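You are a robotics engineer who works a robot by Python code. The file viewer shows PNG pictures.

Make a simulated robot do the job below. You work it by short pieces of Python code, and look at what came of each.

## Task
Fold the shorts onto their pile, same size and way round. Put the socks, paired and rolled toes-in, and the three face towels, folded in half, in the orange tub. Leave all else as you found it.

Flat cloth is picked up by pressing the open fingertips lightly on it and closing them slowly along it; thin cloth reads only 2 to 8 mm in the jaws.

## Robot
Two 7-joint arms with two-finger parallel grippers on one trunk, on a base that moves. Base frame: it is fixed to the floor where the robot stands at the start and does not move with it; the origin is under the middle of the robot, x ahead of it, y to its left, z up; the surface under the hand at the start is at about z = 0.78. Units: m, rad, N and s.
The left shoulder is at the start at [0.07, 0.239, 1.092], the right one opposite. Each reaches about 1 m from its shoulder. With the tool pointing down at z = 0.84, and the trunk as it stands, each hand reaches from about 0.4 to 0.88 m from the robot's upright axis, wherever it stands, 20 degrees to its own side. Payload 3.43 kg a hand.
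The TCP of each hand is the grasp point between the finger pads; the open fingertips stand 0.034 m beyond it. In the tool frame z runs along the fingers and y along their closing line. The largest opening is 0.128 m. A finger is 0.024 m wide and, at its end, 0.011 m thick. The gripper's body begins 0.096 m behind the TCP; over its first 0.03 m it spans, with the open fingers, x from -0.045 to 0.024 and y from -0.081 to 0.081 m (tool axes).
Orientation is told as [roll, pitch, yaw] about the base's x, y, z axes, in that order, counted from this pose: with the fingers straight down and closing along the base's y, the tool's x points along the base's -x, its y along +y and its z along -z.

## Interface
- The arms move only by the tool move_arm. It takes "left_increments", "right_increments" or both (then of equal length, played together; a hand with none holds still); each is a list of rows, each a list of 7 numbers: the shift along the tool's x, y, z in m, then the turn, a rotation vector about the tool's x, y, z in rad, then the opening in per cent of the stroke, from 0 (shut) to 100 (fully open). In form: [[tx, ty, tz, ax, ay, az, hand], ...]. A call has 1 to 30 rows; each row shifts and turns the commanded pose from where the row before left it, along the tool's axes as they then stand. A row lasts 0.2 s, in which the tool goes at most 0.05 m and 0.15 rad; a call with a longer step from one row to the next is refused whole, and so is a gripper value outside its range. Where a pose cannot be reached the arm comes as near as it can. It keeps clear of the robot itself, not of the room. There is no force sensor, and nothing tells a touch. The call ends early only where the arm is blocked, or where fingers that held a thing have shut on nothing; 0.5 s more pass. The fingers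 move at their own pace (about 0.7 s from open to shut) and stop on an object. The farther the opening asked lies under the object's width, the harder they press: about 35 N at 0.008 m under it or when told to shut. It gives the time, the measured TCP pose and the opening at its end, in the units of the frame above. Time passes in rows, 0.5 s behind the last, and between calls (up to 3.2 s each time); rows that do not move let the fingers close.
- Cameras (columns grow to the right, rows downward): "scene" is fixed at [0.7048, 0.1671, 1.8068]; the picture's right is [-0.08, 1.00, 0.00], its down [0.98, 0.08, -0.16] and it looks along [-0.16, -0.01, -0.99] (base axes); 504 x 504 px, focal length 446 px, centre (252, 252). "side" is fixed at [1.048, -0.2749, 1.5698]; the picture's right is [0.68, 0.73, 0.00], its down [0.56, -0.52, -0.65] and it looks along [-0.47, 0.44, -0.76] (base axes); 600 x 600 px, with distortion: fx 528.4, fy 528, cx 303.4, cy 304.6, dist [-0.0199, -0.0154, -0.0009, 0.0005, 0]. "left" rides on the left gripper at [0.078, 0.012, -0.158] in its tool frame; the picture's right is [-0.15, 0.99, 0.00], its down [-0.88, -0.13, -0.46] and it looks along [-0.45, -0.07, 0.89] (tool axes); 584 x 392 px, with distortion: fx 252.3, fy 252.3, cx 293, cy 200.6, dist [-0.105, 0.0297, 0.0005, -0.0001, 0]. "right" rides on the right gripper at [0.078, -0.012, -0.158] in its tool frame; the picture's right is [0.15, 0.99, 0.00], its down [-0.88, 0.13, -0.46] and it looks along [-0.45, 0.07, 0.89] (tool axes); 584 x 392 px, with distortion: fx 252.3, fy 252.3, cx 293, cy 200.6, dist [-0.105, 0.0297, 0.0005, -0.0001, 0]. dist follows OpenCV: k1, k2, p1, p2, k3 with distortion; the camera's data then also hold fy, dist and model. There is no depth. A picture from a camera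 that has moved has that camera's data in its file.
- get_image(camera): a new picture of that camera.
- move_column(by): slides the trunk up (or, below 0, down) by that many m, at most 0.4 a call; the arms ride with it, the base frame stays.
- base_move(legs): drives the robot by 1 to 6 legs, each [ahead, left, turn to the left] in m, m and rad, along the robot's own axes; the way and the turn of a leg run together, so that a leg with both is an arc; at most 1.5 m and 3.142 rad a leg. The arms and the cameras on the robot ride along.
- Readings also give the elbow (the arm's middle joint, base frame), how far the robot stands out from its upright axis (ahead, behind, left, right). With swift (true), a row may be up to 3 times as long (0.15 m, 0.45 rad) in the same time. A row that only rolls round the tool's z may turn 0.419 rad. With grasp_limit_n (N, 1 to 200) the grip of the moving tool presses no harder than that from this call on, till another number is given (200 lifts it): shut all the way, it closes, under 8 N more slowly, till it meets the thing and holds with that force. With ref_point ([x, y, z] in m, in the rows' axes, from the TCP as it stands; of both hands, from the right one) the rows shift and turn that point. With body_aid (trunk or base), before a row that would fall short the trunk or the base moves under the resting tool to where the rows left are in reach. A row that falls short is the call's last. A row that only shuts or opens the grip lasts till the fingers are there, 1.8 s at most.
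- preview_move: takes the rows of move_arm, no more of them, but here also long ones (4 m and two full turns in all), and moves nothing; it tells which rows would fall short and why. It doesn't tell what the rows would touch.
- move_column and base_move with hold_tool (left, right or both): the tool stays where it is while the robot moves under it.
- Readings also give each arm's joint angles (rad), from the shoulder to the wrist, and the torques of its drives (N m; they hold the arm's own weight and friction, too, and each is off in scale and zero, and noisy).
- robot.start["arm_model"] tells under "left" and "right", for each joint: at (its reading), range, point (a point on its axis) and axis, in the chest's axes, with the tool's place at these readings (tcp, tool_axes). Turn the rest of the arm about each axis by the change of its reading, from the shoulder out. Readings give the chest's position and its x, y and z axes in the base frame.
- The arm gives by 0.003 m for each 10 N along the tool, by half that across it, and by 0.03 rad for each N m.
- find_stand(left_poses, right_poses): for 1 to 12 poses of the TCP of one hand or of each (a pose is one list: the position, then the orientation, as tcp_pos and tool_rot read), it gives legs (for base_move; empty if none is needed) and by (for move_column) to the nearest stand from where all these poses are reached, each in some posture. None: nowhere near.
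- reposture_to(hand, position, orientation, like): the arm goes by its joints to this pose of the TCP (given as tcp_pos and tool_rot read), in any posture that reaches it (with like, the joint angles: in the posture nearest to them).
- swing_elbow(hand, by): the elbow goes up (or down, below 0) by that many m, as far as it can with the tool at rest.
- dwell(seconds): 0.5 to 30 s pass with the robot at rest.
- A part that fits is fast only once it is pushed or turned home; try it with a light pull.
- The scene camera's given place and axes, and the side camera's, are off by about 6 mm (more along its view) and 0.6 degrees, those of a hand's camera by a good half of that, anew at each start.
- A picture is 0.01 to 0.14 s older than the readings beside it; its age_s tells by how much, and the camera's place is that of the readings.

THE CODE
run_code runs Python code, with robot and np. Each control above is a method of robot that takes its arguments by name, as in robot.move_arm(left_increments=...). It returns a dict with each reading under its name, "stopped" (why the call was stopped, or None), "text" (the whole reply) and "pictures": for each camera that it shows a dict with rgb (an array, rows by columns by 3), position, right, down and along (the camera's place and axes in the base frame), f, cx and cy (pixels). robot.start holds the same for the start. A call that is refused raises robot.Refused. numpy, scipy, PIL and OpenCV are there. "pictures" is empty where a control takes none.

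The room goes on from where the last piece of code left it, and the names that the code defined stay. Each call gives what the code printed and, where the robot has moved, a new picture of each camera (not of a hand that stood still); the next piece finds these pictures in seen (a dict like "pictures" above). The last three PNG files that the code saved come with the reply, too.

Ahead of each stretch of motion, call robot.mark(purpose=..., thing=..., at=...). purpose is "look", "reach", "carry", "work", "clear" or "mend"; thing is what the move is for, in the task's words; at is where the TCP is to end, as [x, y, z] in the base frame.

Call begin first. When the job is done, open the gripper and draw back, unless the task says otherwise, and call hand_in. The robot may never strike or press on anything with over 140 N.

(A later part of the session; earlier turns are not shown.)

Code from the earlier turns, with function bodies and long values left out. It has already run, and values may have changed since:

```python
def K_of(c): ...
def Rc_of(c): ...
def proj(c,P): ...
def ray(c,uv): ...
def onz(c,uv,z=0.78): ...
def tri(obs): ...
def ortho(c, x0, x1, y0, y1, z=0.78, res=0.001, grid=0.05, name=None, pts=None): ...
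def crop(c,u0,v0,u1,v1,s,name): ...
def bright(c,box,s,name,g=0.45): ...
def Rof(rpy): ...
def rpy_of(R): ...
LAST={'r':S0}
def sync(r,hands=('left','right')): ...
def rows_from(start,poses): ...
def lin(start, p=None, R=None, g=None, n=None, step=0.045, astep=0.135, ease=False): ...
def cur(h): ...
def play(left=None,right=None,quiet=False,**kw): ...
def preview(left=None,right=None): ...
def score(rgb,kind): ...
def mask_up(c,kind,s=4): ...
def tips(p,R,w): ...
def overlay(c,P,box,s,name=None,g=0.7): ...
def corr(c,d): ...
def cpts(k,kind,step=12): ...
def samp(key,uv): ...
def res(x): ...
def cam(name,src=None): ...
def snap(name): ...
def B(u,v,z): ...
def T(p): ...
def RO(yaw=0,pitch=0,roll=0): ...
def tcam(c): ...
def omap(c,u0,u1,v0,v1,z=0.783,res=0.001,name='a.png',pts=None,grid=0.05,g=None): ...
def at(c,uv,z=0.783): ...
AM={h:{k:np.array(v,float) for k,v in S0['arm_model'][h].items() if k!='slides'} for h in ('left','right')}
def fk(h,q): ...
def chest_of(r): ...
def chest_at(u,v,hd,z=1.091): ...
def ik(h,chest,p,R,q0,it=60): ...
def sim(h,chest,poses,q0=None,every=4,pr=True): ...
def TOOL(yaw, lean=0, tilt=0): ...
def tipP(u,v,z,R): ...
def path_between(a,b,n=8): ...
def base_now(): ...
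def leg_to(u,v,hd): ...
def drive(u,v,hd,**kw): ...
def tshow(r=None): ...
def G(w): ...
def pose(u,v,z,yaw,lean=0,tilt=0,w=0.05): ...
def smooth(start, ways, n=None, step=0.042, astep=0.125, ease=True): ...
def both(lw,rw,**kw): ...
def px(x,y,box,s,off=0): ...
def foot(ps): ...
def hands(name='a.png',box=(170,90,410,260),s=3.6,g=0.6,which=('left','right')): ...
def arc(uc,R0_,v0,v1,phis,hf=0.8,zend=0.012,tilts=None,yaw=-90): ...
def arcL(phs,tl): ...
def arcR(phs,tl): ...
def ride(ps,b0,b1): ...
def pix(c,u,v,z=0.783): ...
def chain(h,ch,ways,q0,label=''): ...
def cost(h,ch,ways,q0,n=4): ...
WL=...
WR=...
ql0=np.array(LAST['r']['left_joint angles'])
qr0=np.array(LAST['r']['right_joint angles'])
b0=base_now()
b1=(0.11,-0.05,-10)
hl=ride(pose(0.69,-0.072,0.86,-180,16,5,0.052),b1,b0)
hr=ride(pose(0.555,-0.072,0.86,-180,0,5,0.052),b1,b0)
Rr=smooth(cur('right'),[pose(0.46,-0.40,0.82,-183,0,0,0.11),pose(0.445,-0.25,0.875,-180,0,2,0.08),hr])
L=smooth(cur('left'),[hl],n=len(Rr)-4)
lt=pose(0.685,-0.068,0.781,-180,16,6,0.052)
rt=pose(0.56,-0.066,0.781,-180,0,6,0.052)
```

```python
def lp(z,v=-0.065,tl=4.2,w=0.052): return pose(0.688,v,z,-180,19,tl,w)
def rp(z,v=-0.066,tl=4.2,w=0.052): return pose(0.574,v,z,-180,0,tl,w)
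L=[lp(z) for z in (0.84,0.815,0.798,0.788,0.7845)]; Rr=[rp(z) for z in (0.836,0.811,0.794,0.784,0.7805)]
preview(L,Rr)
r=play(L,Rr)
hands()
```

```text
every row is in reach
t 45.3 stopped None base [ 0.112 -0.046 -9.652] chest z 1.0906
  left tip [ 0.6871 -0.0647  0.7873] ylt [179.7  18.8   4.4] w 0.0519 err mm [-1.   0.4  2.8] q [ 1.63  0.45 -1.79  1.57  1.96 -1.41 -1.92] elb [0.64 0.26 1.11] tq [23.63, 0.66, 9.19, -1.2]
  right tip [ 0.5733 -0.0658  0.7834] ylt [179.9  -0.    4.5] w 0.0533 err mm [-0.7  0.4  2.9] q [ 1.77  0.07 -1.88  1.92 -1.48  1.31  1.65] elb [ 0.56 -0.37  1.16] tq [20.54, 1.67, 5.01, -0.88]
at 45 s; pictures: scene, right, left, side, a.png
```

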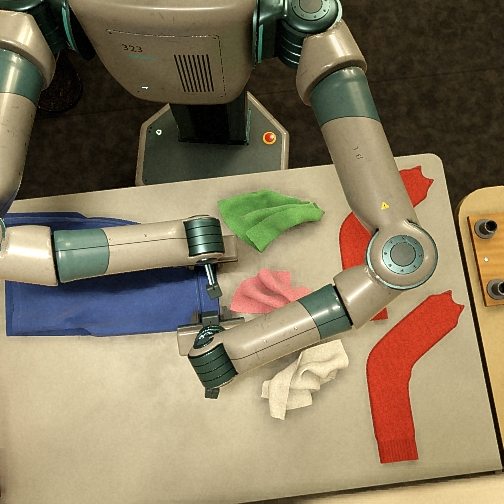

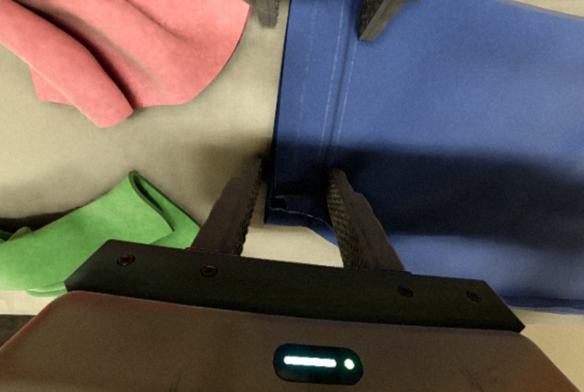

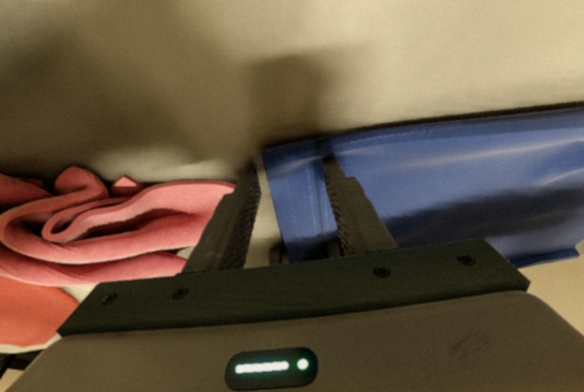

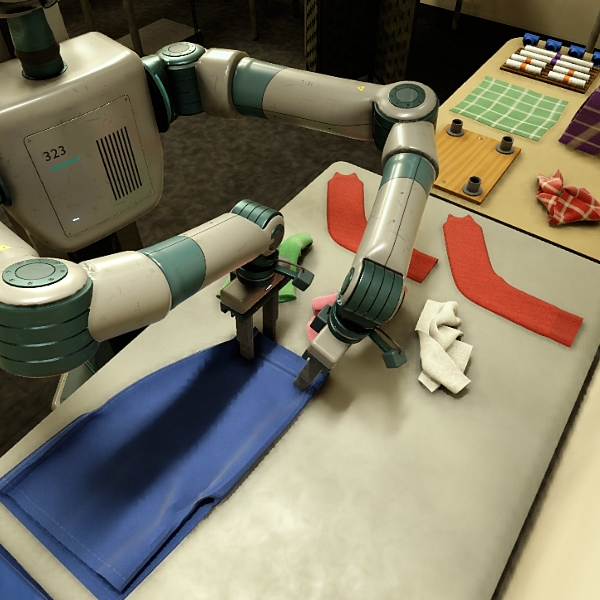

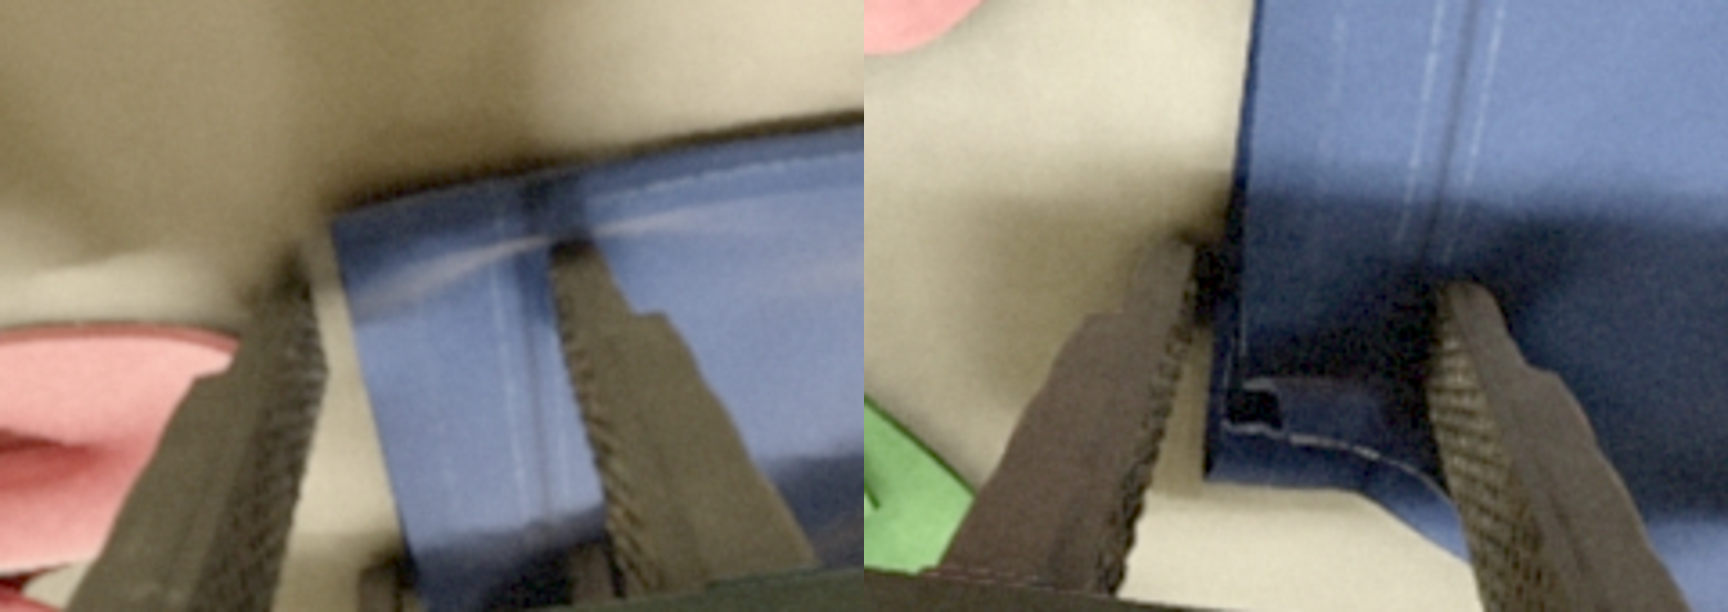

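```python
robot.mark(purpose='work',thing='the shorts (fold the waist half over the legs)',at=list(map(float,B(0.574,-0.47,0.83))))
ws=[0.047,0.041,0.035,0.029,0.023,0.017,0.011,0.005,0,0]; tls=[5.5,6.5,7.5,8.5,9.5,10,10,10,10,10]
L=[lp(0.785,-0.091+max(w,0.010)/2,t,w) for w,t in zip(ws,tls)]
Rr=[rp(0.7807,-0.092+max(w,0.010)/2,t,w) for w,t in zip(ws,tls)]
r=play(L,Rr)
hands(g=0.5)
```

```text
t 52.9 stopped None base [ 0.112 -0.046 -9.652] chest z 1.0904
  left tip [ 0.687  -0.0855  0.7881] ylt [-180.    18.8   10.1] w 0.0077 err mm [-1.1  0.6  3.1] q [ 1.6   0.46 -1.75  1.58  1.96 -1.34 -1.91] elb [0.64 0.27 1.1 ] tq [22.47, -0.28, 8.03, -0.73]
  right tip [ 0.574  -0.0855  0.7852] ylt [-180.    -0.6   10.1] w 0.0122 err mm [-0.4  1.5  4.5] q [ 1.79  0.04 -1.91  1.92 -1.46  1.37  1.65] elb [ 0.56 -0.35  1.17] tq [18.89, 2.13, 3.38, 0.16]
at 53 s; pictures: scene, right, left, side, a.png
```

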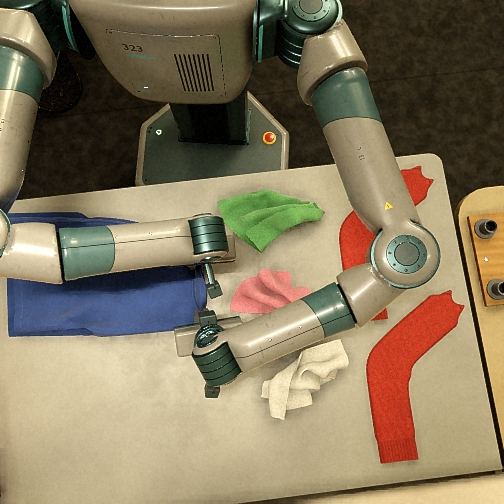

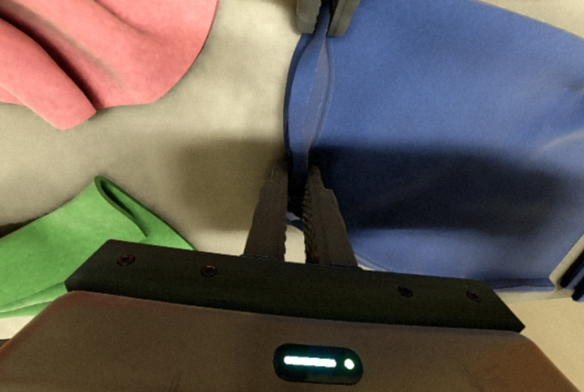

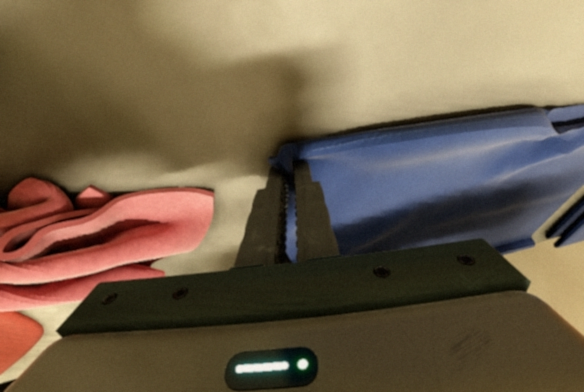

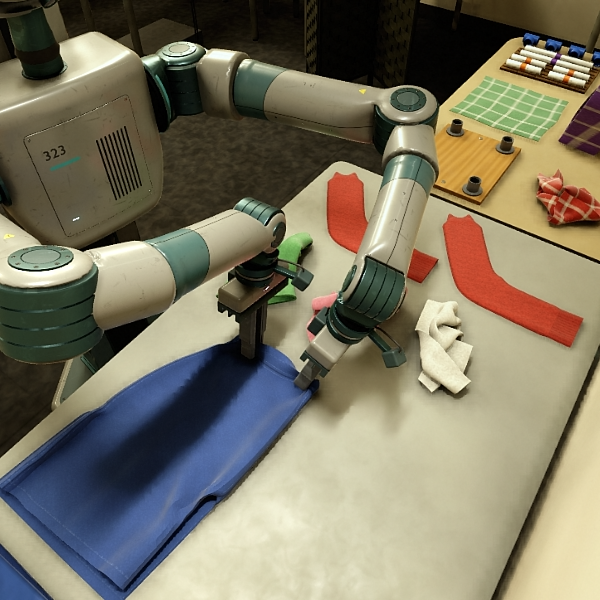

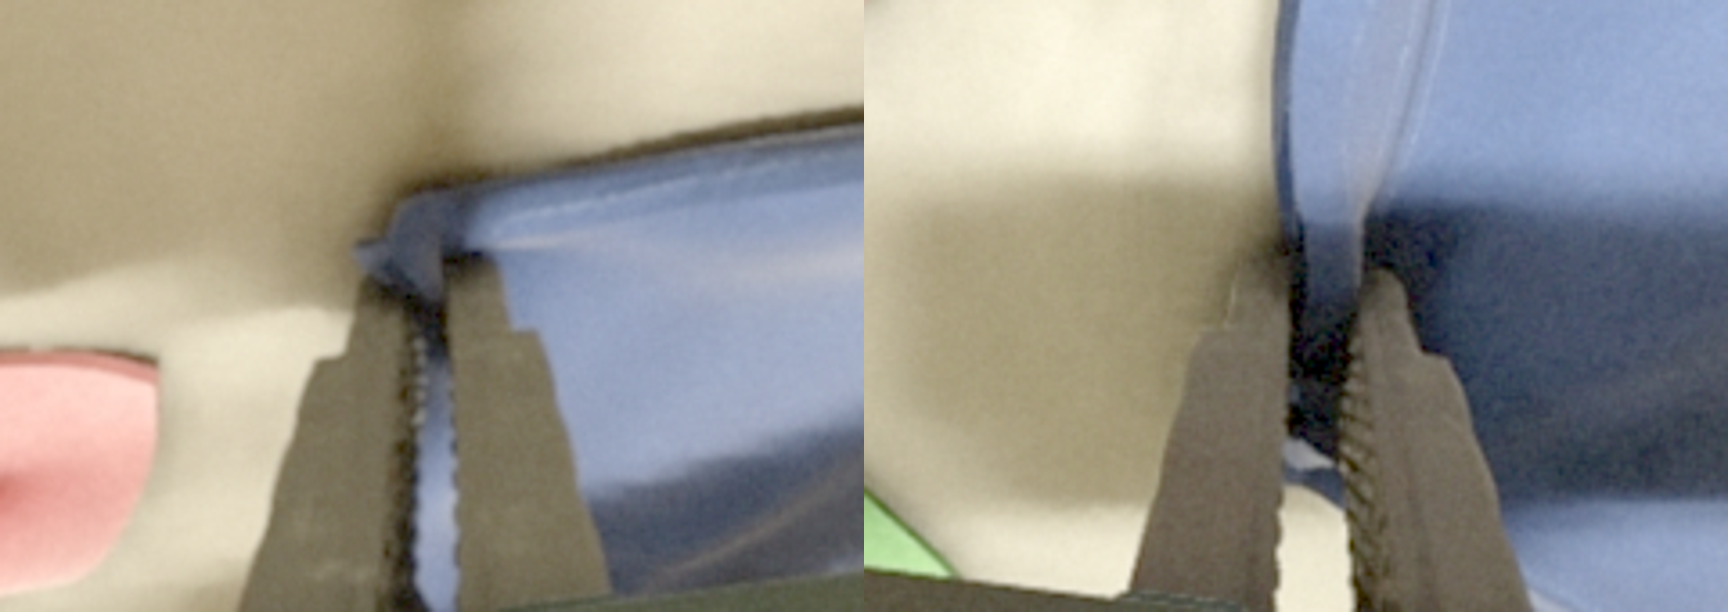

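```python
def lp(z,v,tl,w=0,du=0): return pose(0.688+du,v,z+0.003,-180,19,tl,w)
def rp(z,v,tl,w=0,du=0): return pose(0.574+du,v,z,-180,0,tl,w)
wp=[(0.80,-0.075,10),(0.825,-0.042,8),(0.858,-0.062,6),(0.925,-0.15,10),(0.975,-0.255,18)]
L,Rr=both([lp(z,v,t) for z,v,t in wp],[rp(z,v,t) for z,v,t in wp],step=0.032)
print(len(L)); preview(L,Rr)
r=play(L,Rr)
omap(snap('scene'),0.35,0.8,-0.6,0.05,res=0.0006,name='a.png',g=0.7)
```

```text
12
every row is in reach
t 56.6 stopped None base [ 0.112 -0.047 -9.652] chest z 1.0912
  left tip [ 0.6867 -0.2548  0.9784] ylt [-179.9   18.9   17.8] w 0.0065 err mm [-1.3  0.1  0.4] q [ 1.8   0.16 -1.59  1.27  2.18 -1.44 -1.81] elb [0.64 0.14 1.19] tq [26.45, 2.15, 10.05, -2.11]
  right tip [ 0.573  -0.2544  0.9753] ylt [-179.8   -0.    17.7] w 0.0112 err mm [-1.1  0.4  0.4] q [ 2.09  0.4  -1.78  2.03 -1.2   1.68  1.37] elb [ 0.47 -0.49  1.29] tq [20.82, 0.21, 6.17, -3.6]
at 57 s; pictures: scene, right, left, side, a.png
```

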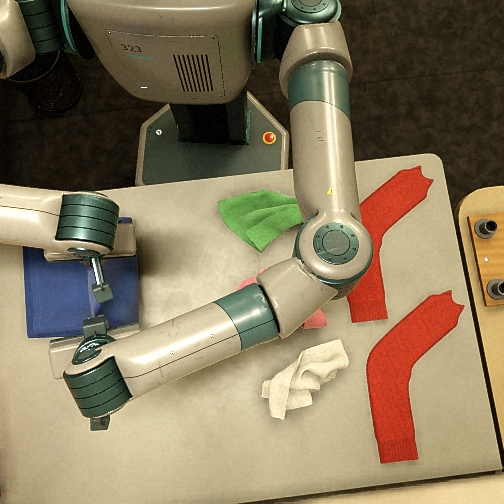

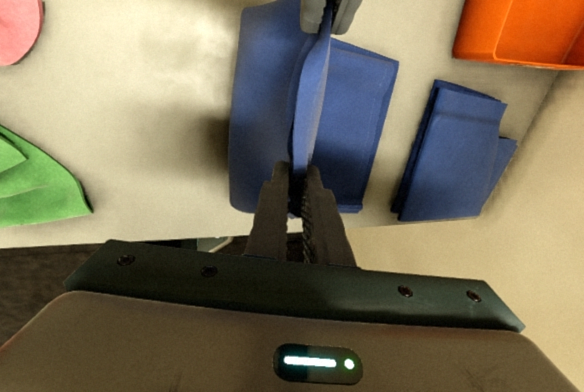

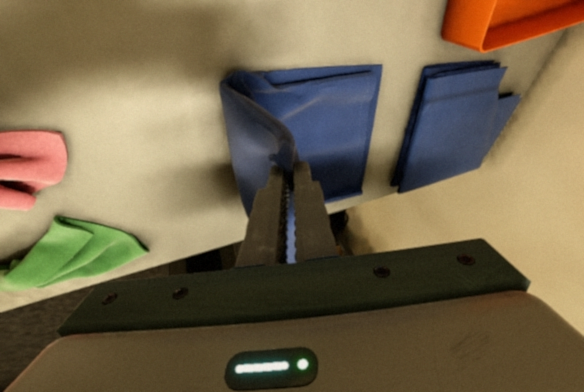

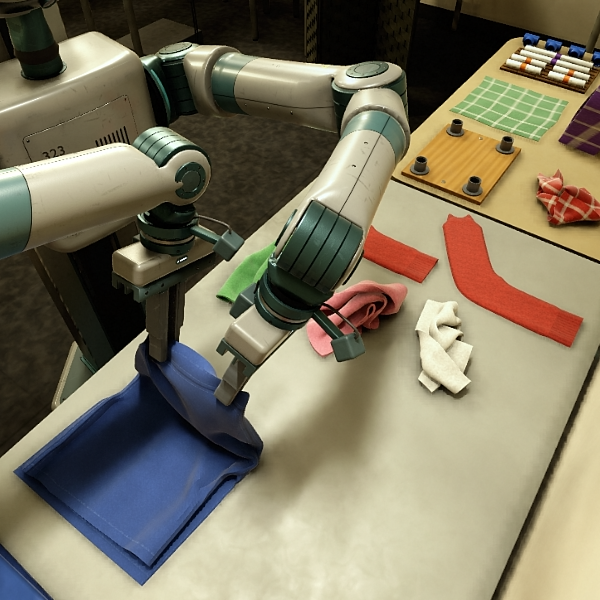

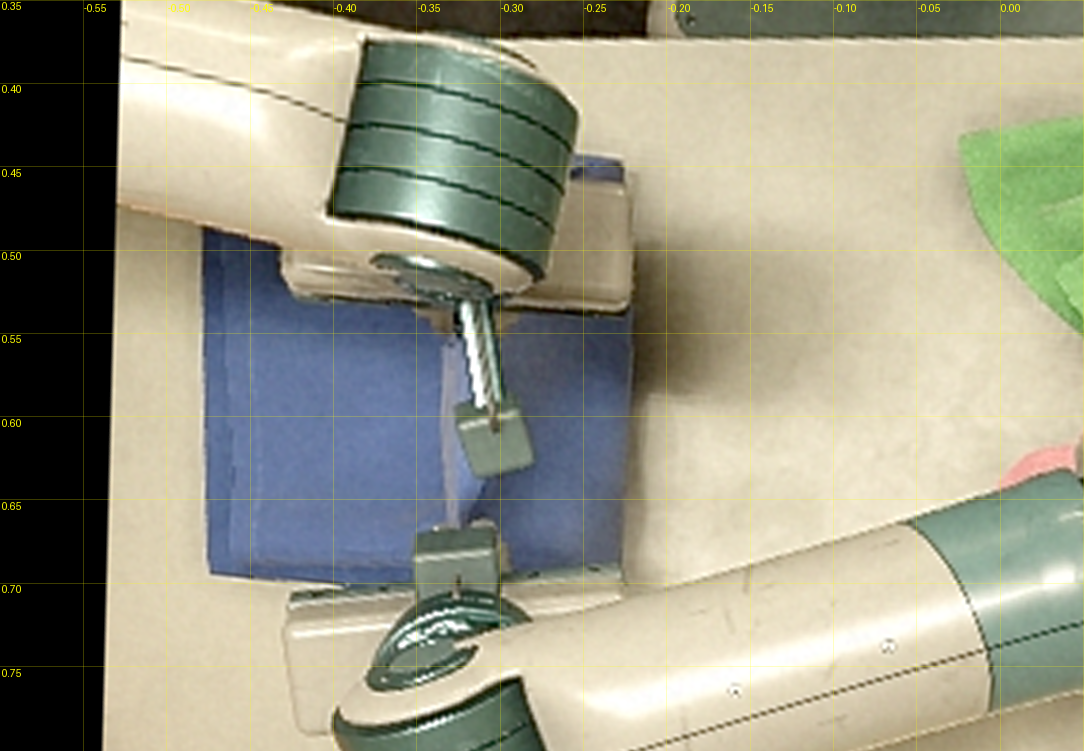

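```python
WL=[cur('left'),pose(0.695,-0.494,0.808,-180,15,10),pose(0.695,-0.53,0.808,-180,15,15),pose(0.68,-0.30,0.785,-180,0,6),pose(0.68,-0.33,1.06,-175,0,6),pose(0.665,-0.595,1.06,-90,8,28),pose(0.55,-0.595,0.93,-90,5,15),pose(0.43,-0.595,0.815,-90,5,0)]
WR=[cur('right'),pose(0.58,-0.494,0.805,-180,0,10),pose(0.58,-0.53,0.805,-180,0,15),pose(0.47,-0.30,0.785,-180,0,6),pose(0.47,-0.33,1.06,-175,0,6),pose(0.665,-0.805,1.06,-90,8,28),pose(0.55,-0.805,0.93,-90,5,15),pose(0.43,-0.805,0.815,-90,5,0)]
ql0=np.array(LAST['r']['left_joint angles']); qr0=np.array(LAST['r']['right_joint angles'])
import itertools,time
t0=time.time()
for b in [(0.1,-0.15,-30),(0.1,-0.18,-25),(0.13,-0.14,-32),(0.08,-0.17,-30),(0.12,-0.18,-32),(0.1,-0.2,-22)]:
    ch=chest_at(*b); print(b,np.round(cost('left',ch,WL,ql0,3),3),np.round(cost('right',ch,WR,qr0,3),3))
print(time.time()-t0)
b=(0.1,-0.16,-29); ch=chest_at(*b)
chain('left',ch,WL,ql0); chain('right',ch,WR,qr0);
```

```text
(0.1, -0.15, -30) [ 0.    -0.288  0.162] [ 0.    -0.821  0.222]
(0.1, -0.18, -25) [ 0.    -0.29   0.118] [ 0.    -0.857  0.2  ]
(0.13, -0.14, -32) [ 0.    -0.298  0.138] [ 0.    -0.811  0.211]
(0.08, -0.17, -30) [ 0.    -0.287  0.231] [ 0.    -0.838  0.232]
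(0.12, -0.18, -32) [ 0.    -0.312  0.231] [ 0.   -0.85  0.21]
(0.1, -0.2, -22) [ 0.    -0.291  0.097] [ 0.    -0.879  0.188]
0.21212077140808105
    left [ 0.7  -0.24  1.01] err 0.0 [ 1.85  0.89 -1.63  1.77  2.15 -1.43 -1.7 ] elb [0.68 0.15 1.17] wr [ 0.77 -0.17  1.22]
    left [ 0.7  -0.49  0.84] err 0.0 [ 1.62  0.26 -1.76  1.21  1.97 -1.29 -1.74] elb [ 0.69 -0.12  1.11] wr [ 0.76 -0.45  1.06]
    left [ 0.7  -0.52  0.84] err 0.0 [ 1.6   0.23 -1.73  1.17  1.96 -1.22 -1.75] elb [ 0.68 -0.13  1.1 ] wr [ 0.76 -0.46  1.06]
    left [ 0.68 -0.3   0.82] err 0.0 [ 1.77  0.66 -1.95  1.94  1.61 -1.17 -1.39] elb [0.7  0.05 1.15] wr [ 0.68 -0.27  1.05]
    left [ 0.68 -0.33  1.09] err 0.0 [ 2.13  0.57 -1.75  1.7   2.04 -1.54 -1.44] elb [0.66 0.03 1.29] wr [ 0.68 -0.3   1.33]
    left [ 0.65 -0.59  1.09] err 0.0001 [ 2.22 -0.13 -2.    1.24  1.84 -1.32  0.23] elb [ 0.54 -0.23  1.34] wr [ 0.54 -0.56  1.3 ]
    left [ 0.54 -0.59  0.96] err 0.0 [ 2.09 -0.18 -1.98  1.42  1.9  -1.23  0.42] elb [ 0.55 -0.26  1.29] wr [ 0.48 -0.57  1.19]
    left [ 0.43 -0.59  0.85] err 0.0 [ 1.91 -0.23 -1.98  1.52  1.91 -1.06  0.55] elb [ 0.56 -0.29  1.22] wr [ 0.43 -0.57  1.08]
    right [ 0.57 -0.24  1.01] err 0.0 [ 2.05 -0.22 -1.67  1.57 -1.2   1.68  1.21] elb [ 0.43 -0.47  1.28] wr [ 0.57 -0.17  1.23]
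    right [ 0.58 -0.49  0.84] err 0.0 [ 1.78  0.29 -1.91  1.79 -1.53  1.41  0.96] elb [ 0.36 -0.69  1.17] wr [ 0.58 -0.45  1.07]
    right [ 0.58 -0.52  0.84] err 0.0 [ 1.8   0.31 -1.95  1.79 -1.58  1.44  0.95] elb [ 0.36 -0.69  1.17] wr [ 0.58 -0.46  1.07]
    right [ 0.47 -0.3   0.82] err 0.0 [ 1.74  0.02 -1.84  2.1  -1.55  1.36  1.55] elb [ 0.43 -0.59  1.16] wr [ 0.47 -0.27  1.05]
    right [ 0.47 -0.33  1.09] err 0.0 [ 2.11  0.17 -1.46  1.94 -1.04  1.66  1.2 ] elb [ 0.35 -0.62  1.31] wr [ 0.47 -0.3   1.33]
    right [ 0.65 -0.8   1.09] err 0.0 [ 1.81  0.7  -1.41  1.33 -1.66  1.45 -1.47] elb [ 0.22 -0.79  1.18] wr [ 0.54 -0.77  1.3 ]
    right [ 0.54 -0.8   0.96] err 0.0 [ 1.68  0.9  -1.48  1.61 -1.63  1.51 -1.37] elb [ 0.15 -0.82  1.13] wr [ 0.48 -0.78  1.19]
    right [ 0.43 -0.8   0.85] err 0.0 [ 1.57  1.03 -1.6   1.78 -1.66  1.57 -1.32] elb [ 0.1  -0.83  1.09] wr [ 0.43 -0.78  1.08]
at 57 s; pictures: none, as the robot has not moved
```

```python
r=drive(0.1,-0.15,-30,hold_tool='both'); tshow()
def lp(z,v,tl,w=0,du=0,ln=19): return pose(0.688+du,v,z+0.003,-180,ln,tl,w)
wp=[(0.925,-0.365,8,0.003),(0.86,-0.445,0,0.005),(0.812,-0.490,-3,0.007)]
L,Rr=both([lp(z,v,t,0,du,17) for z,v,t,du in wp],[rp(z,v,t,0,du) for z,v,t,du in wp],step=0.03)
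print(len(L)); pr=preview(L,Rr)
```

```text
base [  0.1    -0.152 -30.107] stopped None
t 60.6 stopped None base [  0.1    -0.152 -30.107] chest z 1.0913
  left tip [ 0.6871 -0.2542  0.978 ] ylt [179.8  19.   18.1] w 0.0065 err mm [0. 0. 0.] q [ 1.86  0.9  -1.62  1.78  2.14 -1.43 -1.67] elb [0.68 0.15 1.17] tq [19.94, -2.98, 10.49, -2.6]
  right tip [ 0.5732 -0.2538  0.9749] ylt [1.799e+02 1.000e-01 1.780e+01] w 0.0112 err mm [0. 0. 0.] q [ 2.05 -0.21 -1.66  1.58 -1.21  1.68  1.21] elb [ 0.42 -0.47  1.28] tq [19.86, 6.95, 6.12, -3.33]
12
every row is in reach
at 61 s; pictures: scene, side
```

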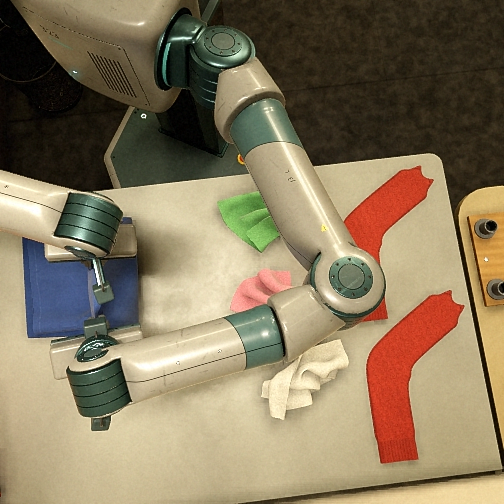

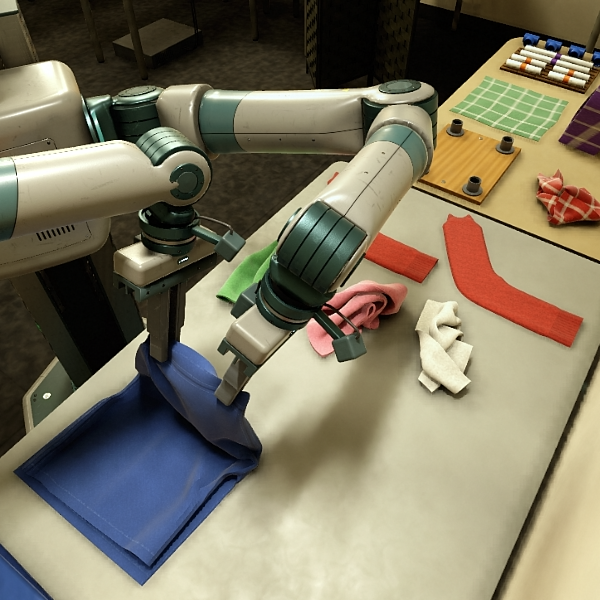

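```python
wp=[(0.925,-0.365,5,0.003),(0.86,-0.445,-7,0.005),(0.808,-0.490,-14,0.007)]
L,Rr=both([lp(z,v,t,0,du,16) for z,v,t,du in wp],[rp(z,v,t,0,du) for z,v,t,du in wp],step=0.03)
pr=preview(L,Rr)
if 'every row' in pr['text']:
    r=play(L,Rr)
    omap(snap('scene'),0.35,0.8,-0.6,0.05,res=0.0006,name='a.png',g=0.7,z=0.795)
    hands('b.png',box=(100,0,500,260),s=2.2)
```

```text
every row is in reach
t 63.8 stopped None base [  0.1    -0.152 -30.107] chest z 1.0921
  left tip [ 0.6949 -0.4917  0.8113] ylt [-179.8   15.7  -14. ] w 0.0066 err mm [-0.2 -1.6  0.4] q [ 1.61 -0.08 -1.82  0.63  1.96 -1.77 -1.95] elb [ 0.62 -0.25  1.1 ] tq [29.52, 0.93, 5.35, -2.26]
  right tip [ 0.5803 -0.4917  0.8085] ylt [-1.799e+02 -1.000e-01 -1.400e+01] w 0.0104 err mm [-0.8 -1.7  0.5] q [ 1.61  0.49 -1.68  1.7  -1.36  1.32  0.65] elb [ 0.3  -0.74  1.1 ] tq [24.47, 1.0, 7.0, 0.21]
at 64 s; pictures: scene, right, left, side, a.png, b.png
```

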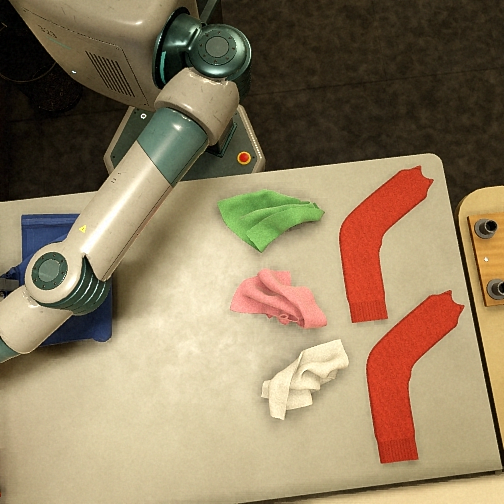

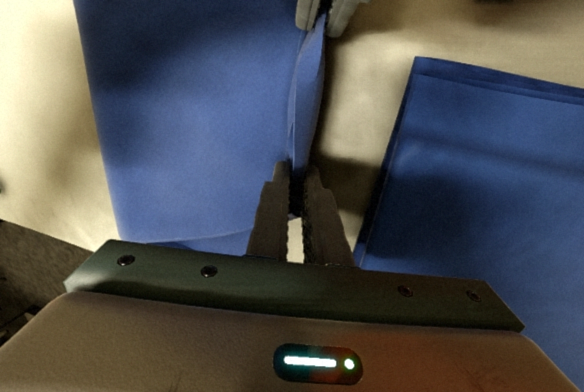

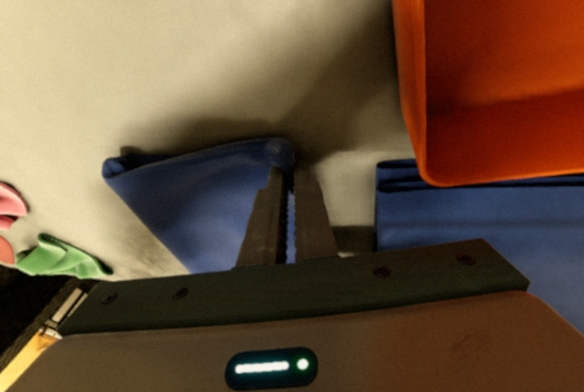

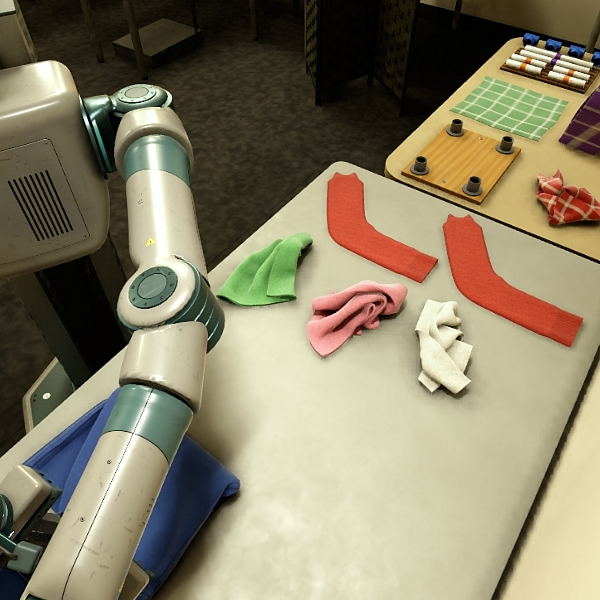

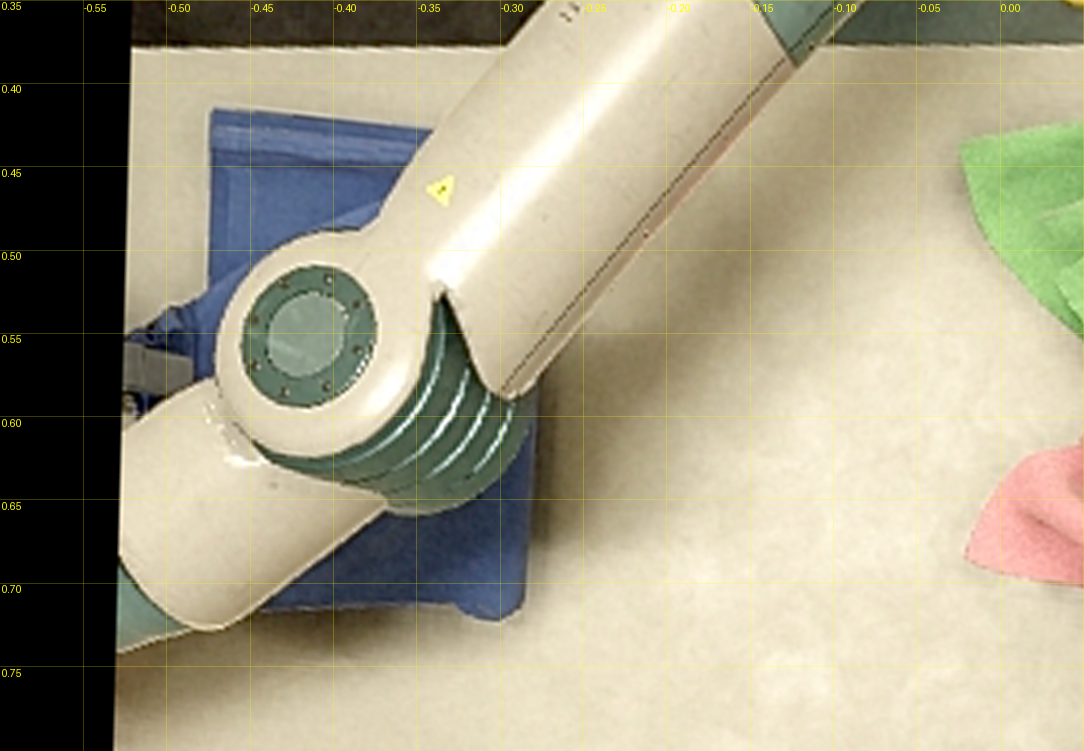

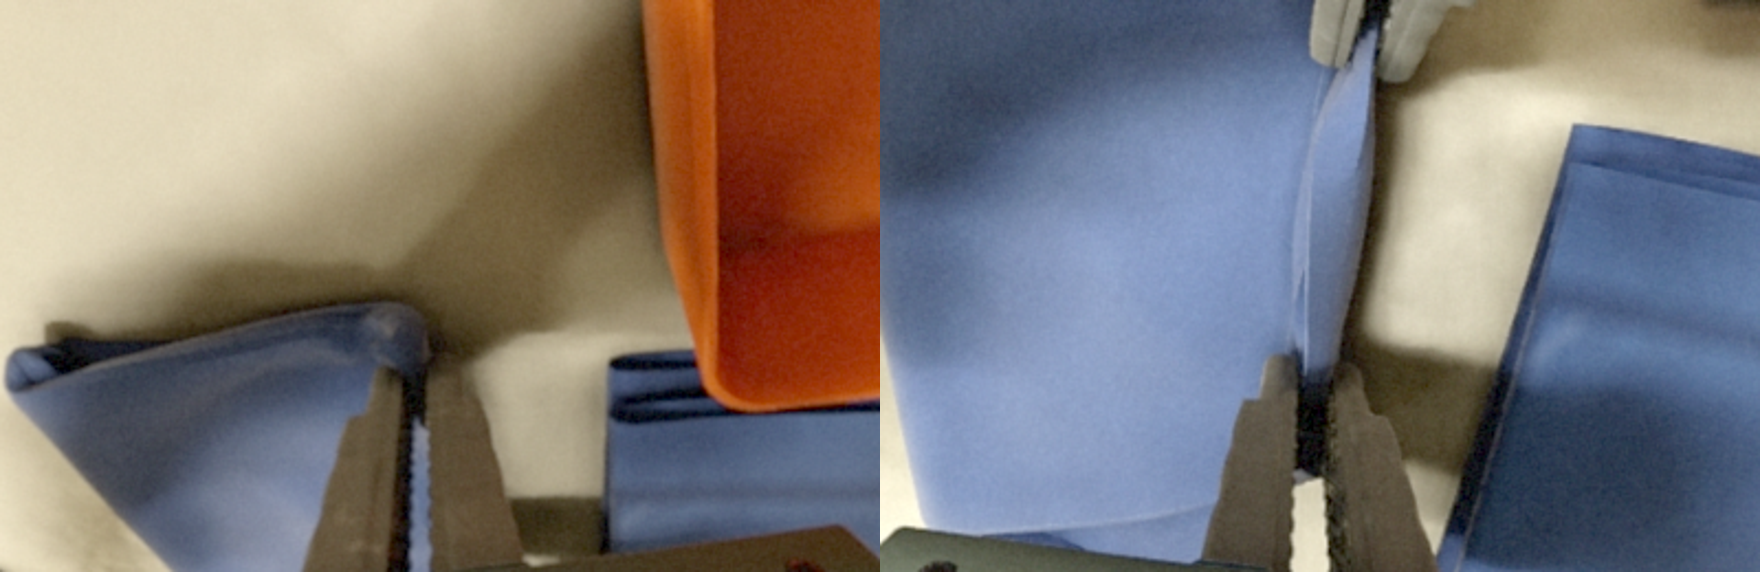

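```python
robot.mark(purpose='clear',thing='the shorts (let go of the waistband)',at=list(map(float,B(0.58,-0.51,0.84))))
wp=[(0.806,-0.497,-12,0.024),(0.806,-0.508,-6,0.044),(0.806,-0.511,0,0.05),(0.806,-0.511,0,0.05)]
L=[lp(z,v,t,w,0.007,16) for z,v,t,w in wp]; Rr=[rp(z,v,t,w,0.007) for z,v,t,w in wp]
r=play(L,Rr)
hands('b.png',box=(100,0,500,260),s=2.2)
```

```text
t 65.1 stopped None base [  0.1    -0.152 -30.107] chest z 1.0906
  left tip [ 0.6947 -0.5127  0.8089] ylt [-180.   16.    0.] w 0.0497 err mm [-0.3 -1.7 -0.1] q [ 1.63  0.08 -1.78  0.91  2.01 -1.51 -1.83] elb [ 0.66 -0.19  1.11] tq [28.61, 1.37, 8.2, -2.13]
  right tip [ 0.5801 -0.5128  0.8059] ylt [-1.799e+02 -2.000e-01 -1.000e-01] w 0.0497 err mm [-1.  -1.9 -0.1] q [ 1.69  0.42 -1.77  1.75 -1.5   1.4   0.78] elb [ 0.32 -0.72  1.13] tq [24.96, 0.43, 7.49, -0.18]
at 65 s; pictures: scene, right, left, side, b.png
```

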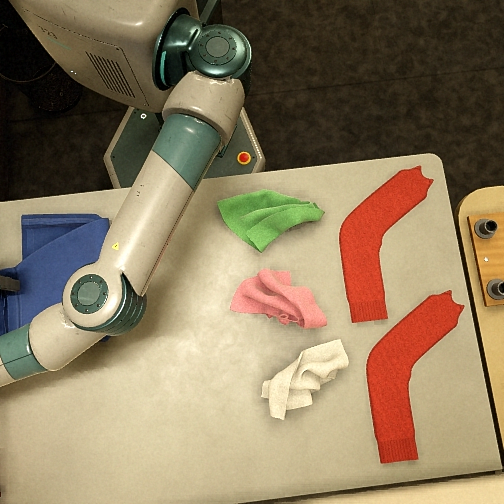

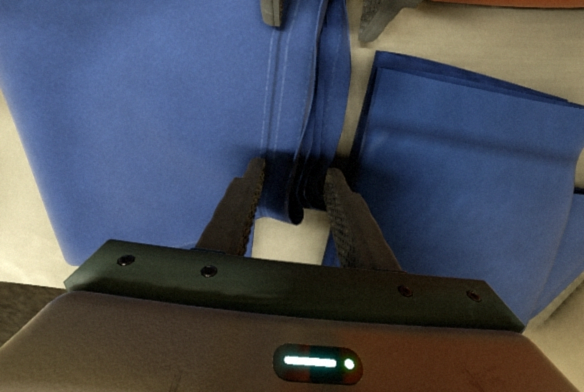

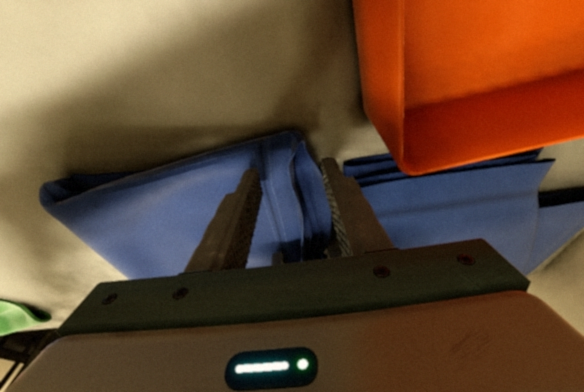

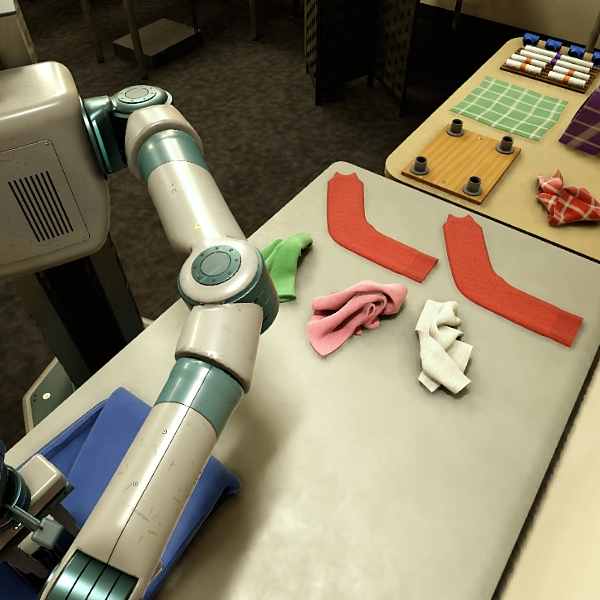

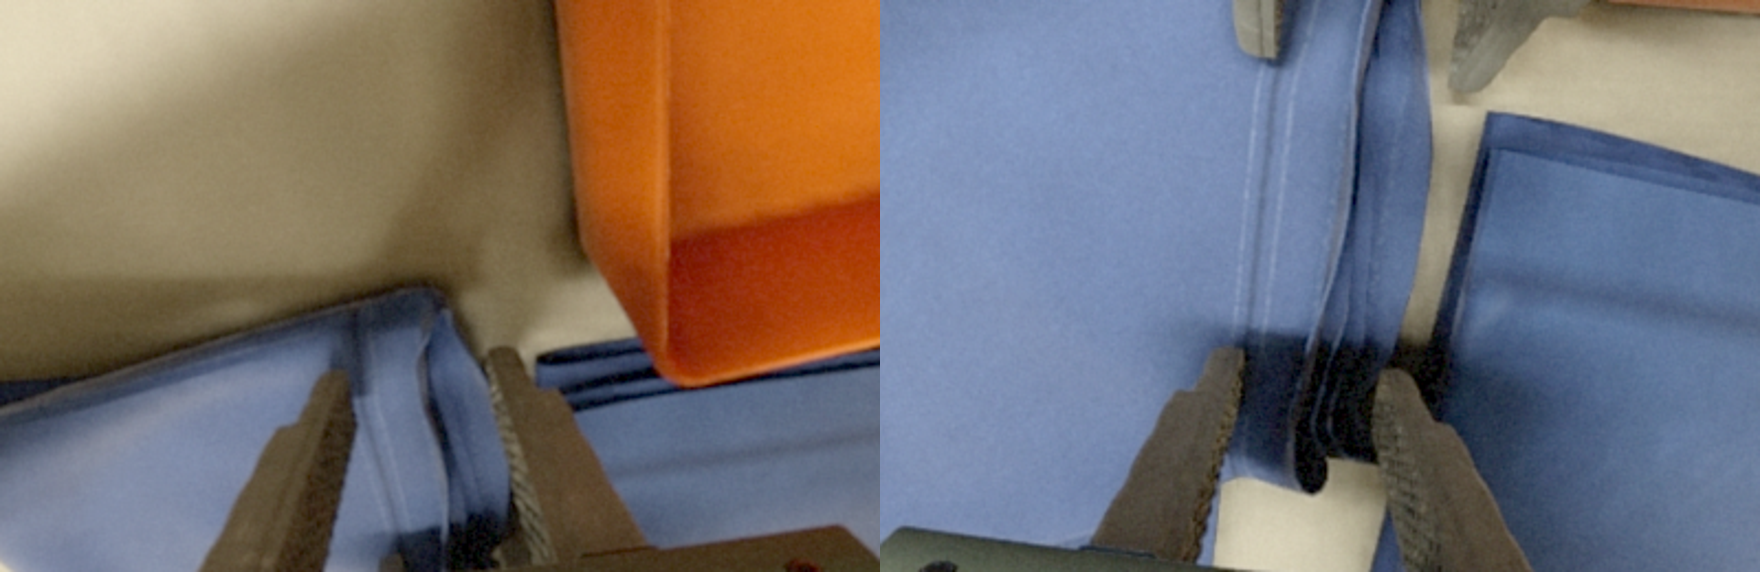

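```python
robot.mark(purpose='reach',thing='the folded shorts, at their fold',at=list(map(float,B(0.478,-0.30,0.825))))
L,Rr=both([pose(0.695,-0.508,0.835,-180,15,0,0.055),pose(0.69,-0.42,0.885,-180,8,4,0.06),pose(0.685,-0.30,0.885,-180,0,8,0.064)],[pose(0.578,-0.508,0.835,-180,0,0,0.055),pose(0.53,-0.42,0.885,-180,0,4,0.06),pose(0.478,-0.30,0.885,-180,0,8,0.064)])
pr=preview(L,Rr)
r=play(L,Rr)
omap(snap('left'),0.38,0.78,-0.62,-0.2,res=0.0005,name='a.png',g=0.6,z=0.795)
omap(snap('right'),0.38,0.78,-0.62,-0.2,res=0.0005,name='b.png',g=0.6,z=0.795)
```

```text
every row is in reach
t 67.7 stopped None base [  0.1    -0.152 -30.107] chest z 1.0912
  left tip [ 0.6849 -0.2996  0.8851] ylt [-180.    -0.     7.9] w 0.0636 err mm [-0.1  0.3  0.1] q [ 1.88  0.71 -1.82  1.94  1.75 -1.31 -1.42] elb [0.7  0.07 1.19] tq [21.64, -2.18, 9.94, -2.41]
  right tip [ 0.4782 -0.3003  0.8851] ylt [-179.9   -0.2    8.2] w 0.0627 err mm [ 0.1 -0.2  0.1] q [ 1.9   0.04 -1.68  2.07 -1.35  1.48  1.46] elb [ 0.4  -0.58  1.23] tq [20.01, 4.07, 6.46, -2.45]
at 68 s; pictures: scene, right, left, side, a.png, b.png
```

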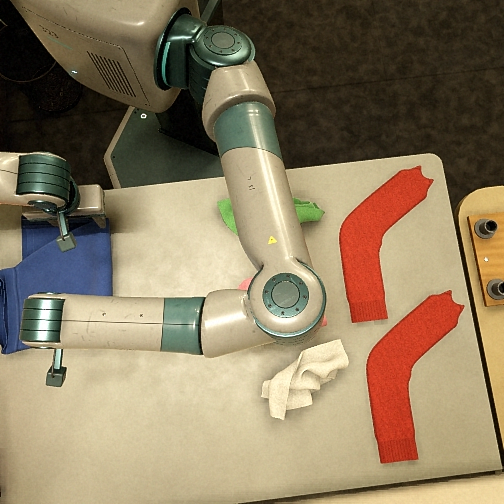

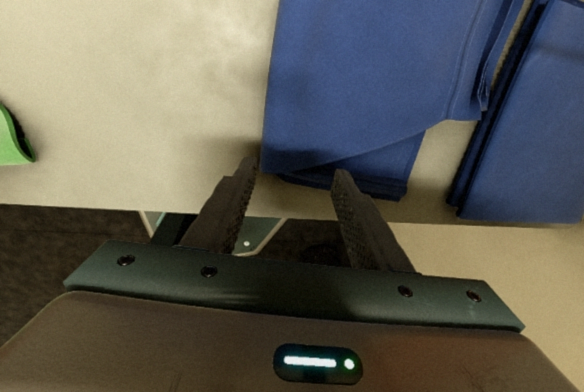

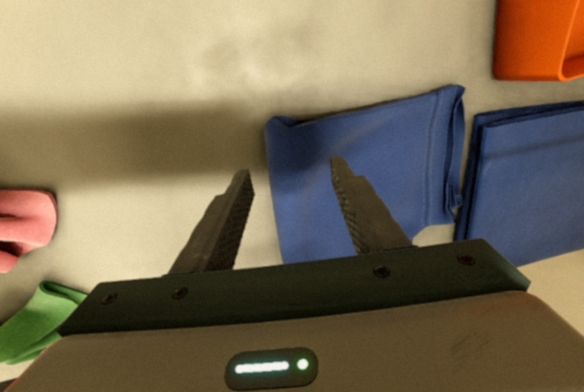

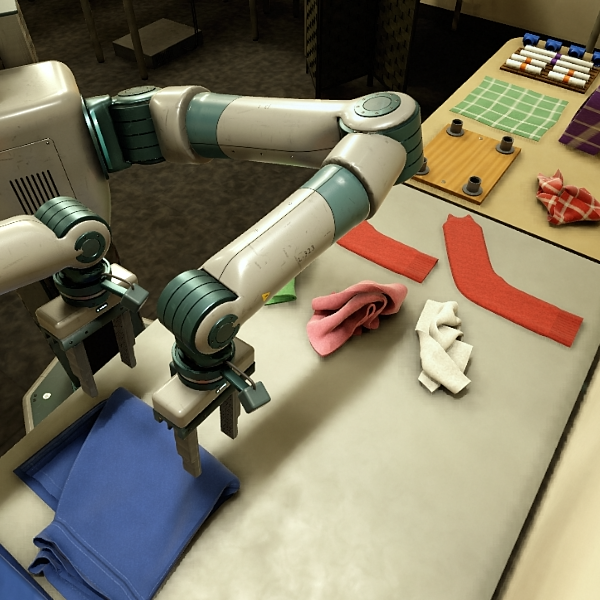

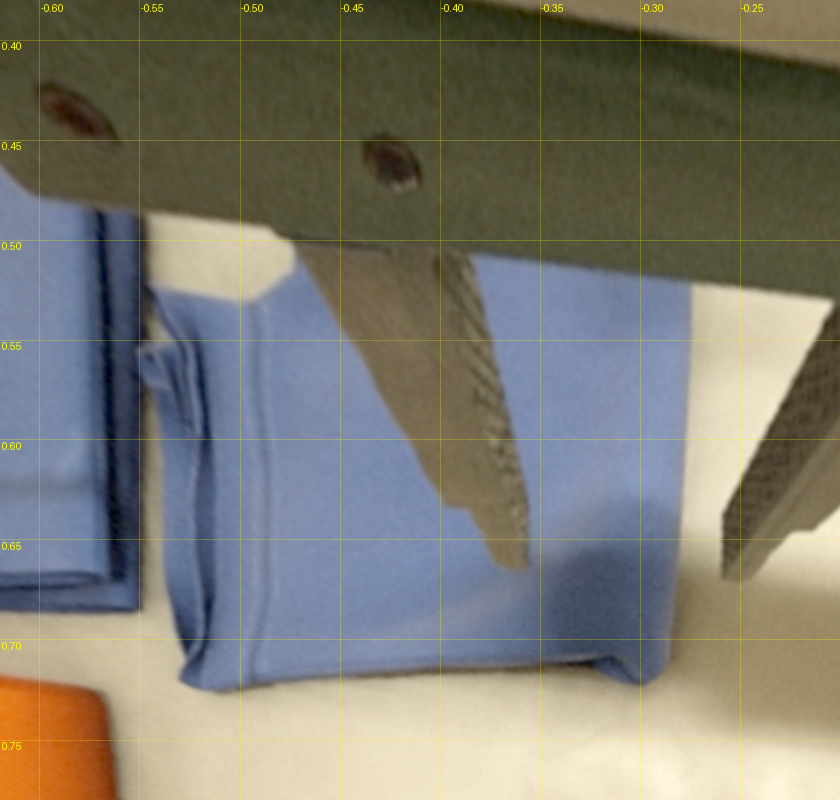

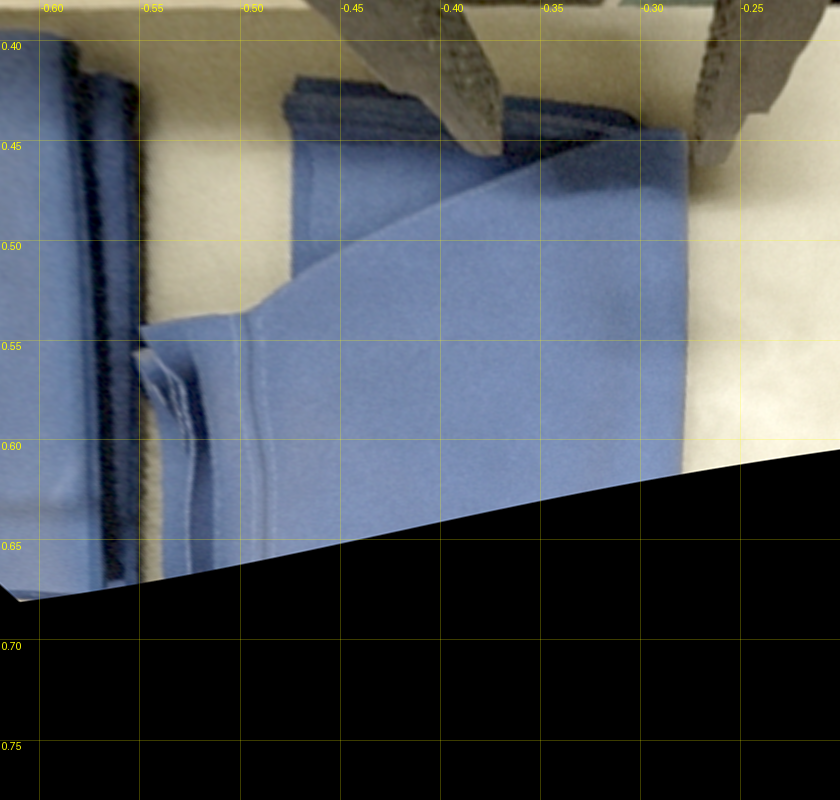

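```python
def lp(z,v,tl,w): return pose(0.680,v,z,-180,0,tl,w)
def rp(z,v,tl,w): return pose(0.480,v,z,-180,0,tl,w)
zs=(0.862,0.83,0.805,0.791,0.7835)
L=[lp(z,-0.309,8.2,0.063) for z in zs]; Rr=[rp(z,-0.303,8.2,0.063) for z in zs]
r=play(L,Rr)
hands(g=0.55)
```

```text
t 69.1 stopped None base [  0.1    -0.152 -30.107] chest z 1.0908
  left tip [ 0.6799 -0.3097  0.7859] ylt [-1.8e+02 -1.0e-01  8.0e+00] w 0.0636 err mm [-0.1 -0.8  2.4] q [ 1.74  0.67 -1.9   1.95  1.58 -1.18 -1.36] elb [0.71 0.05 1.14] tq [20.14, -0.43, 8.51, -0.76]
  right tip [ 0.4795 -0.3045  0.7859] ylt [-180.    -0.2    8.2] w 0.0624 err mm [-0.7 -1.5  2.4] q [ 1.75  0.01 -1.84  2.08 -1.55  1.4   1.51] elb [ 0.42 -0.58  1.16] tq [18.86, 1.71, 4.62, -0.41]
at 69 s; pictures: scene, right, left, side, a.png
```

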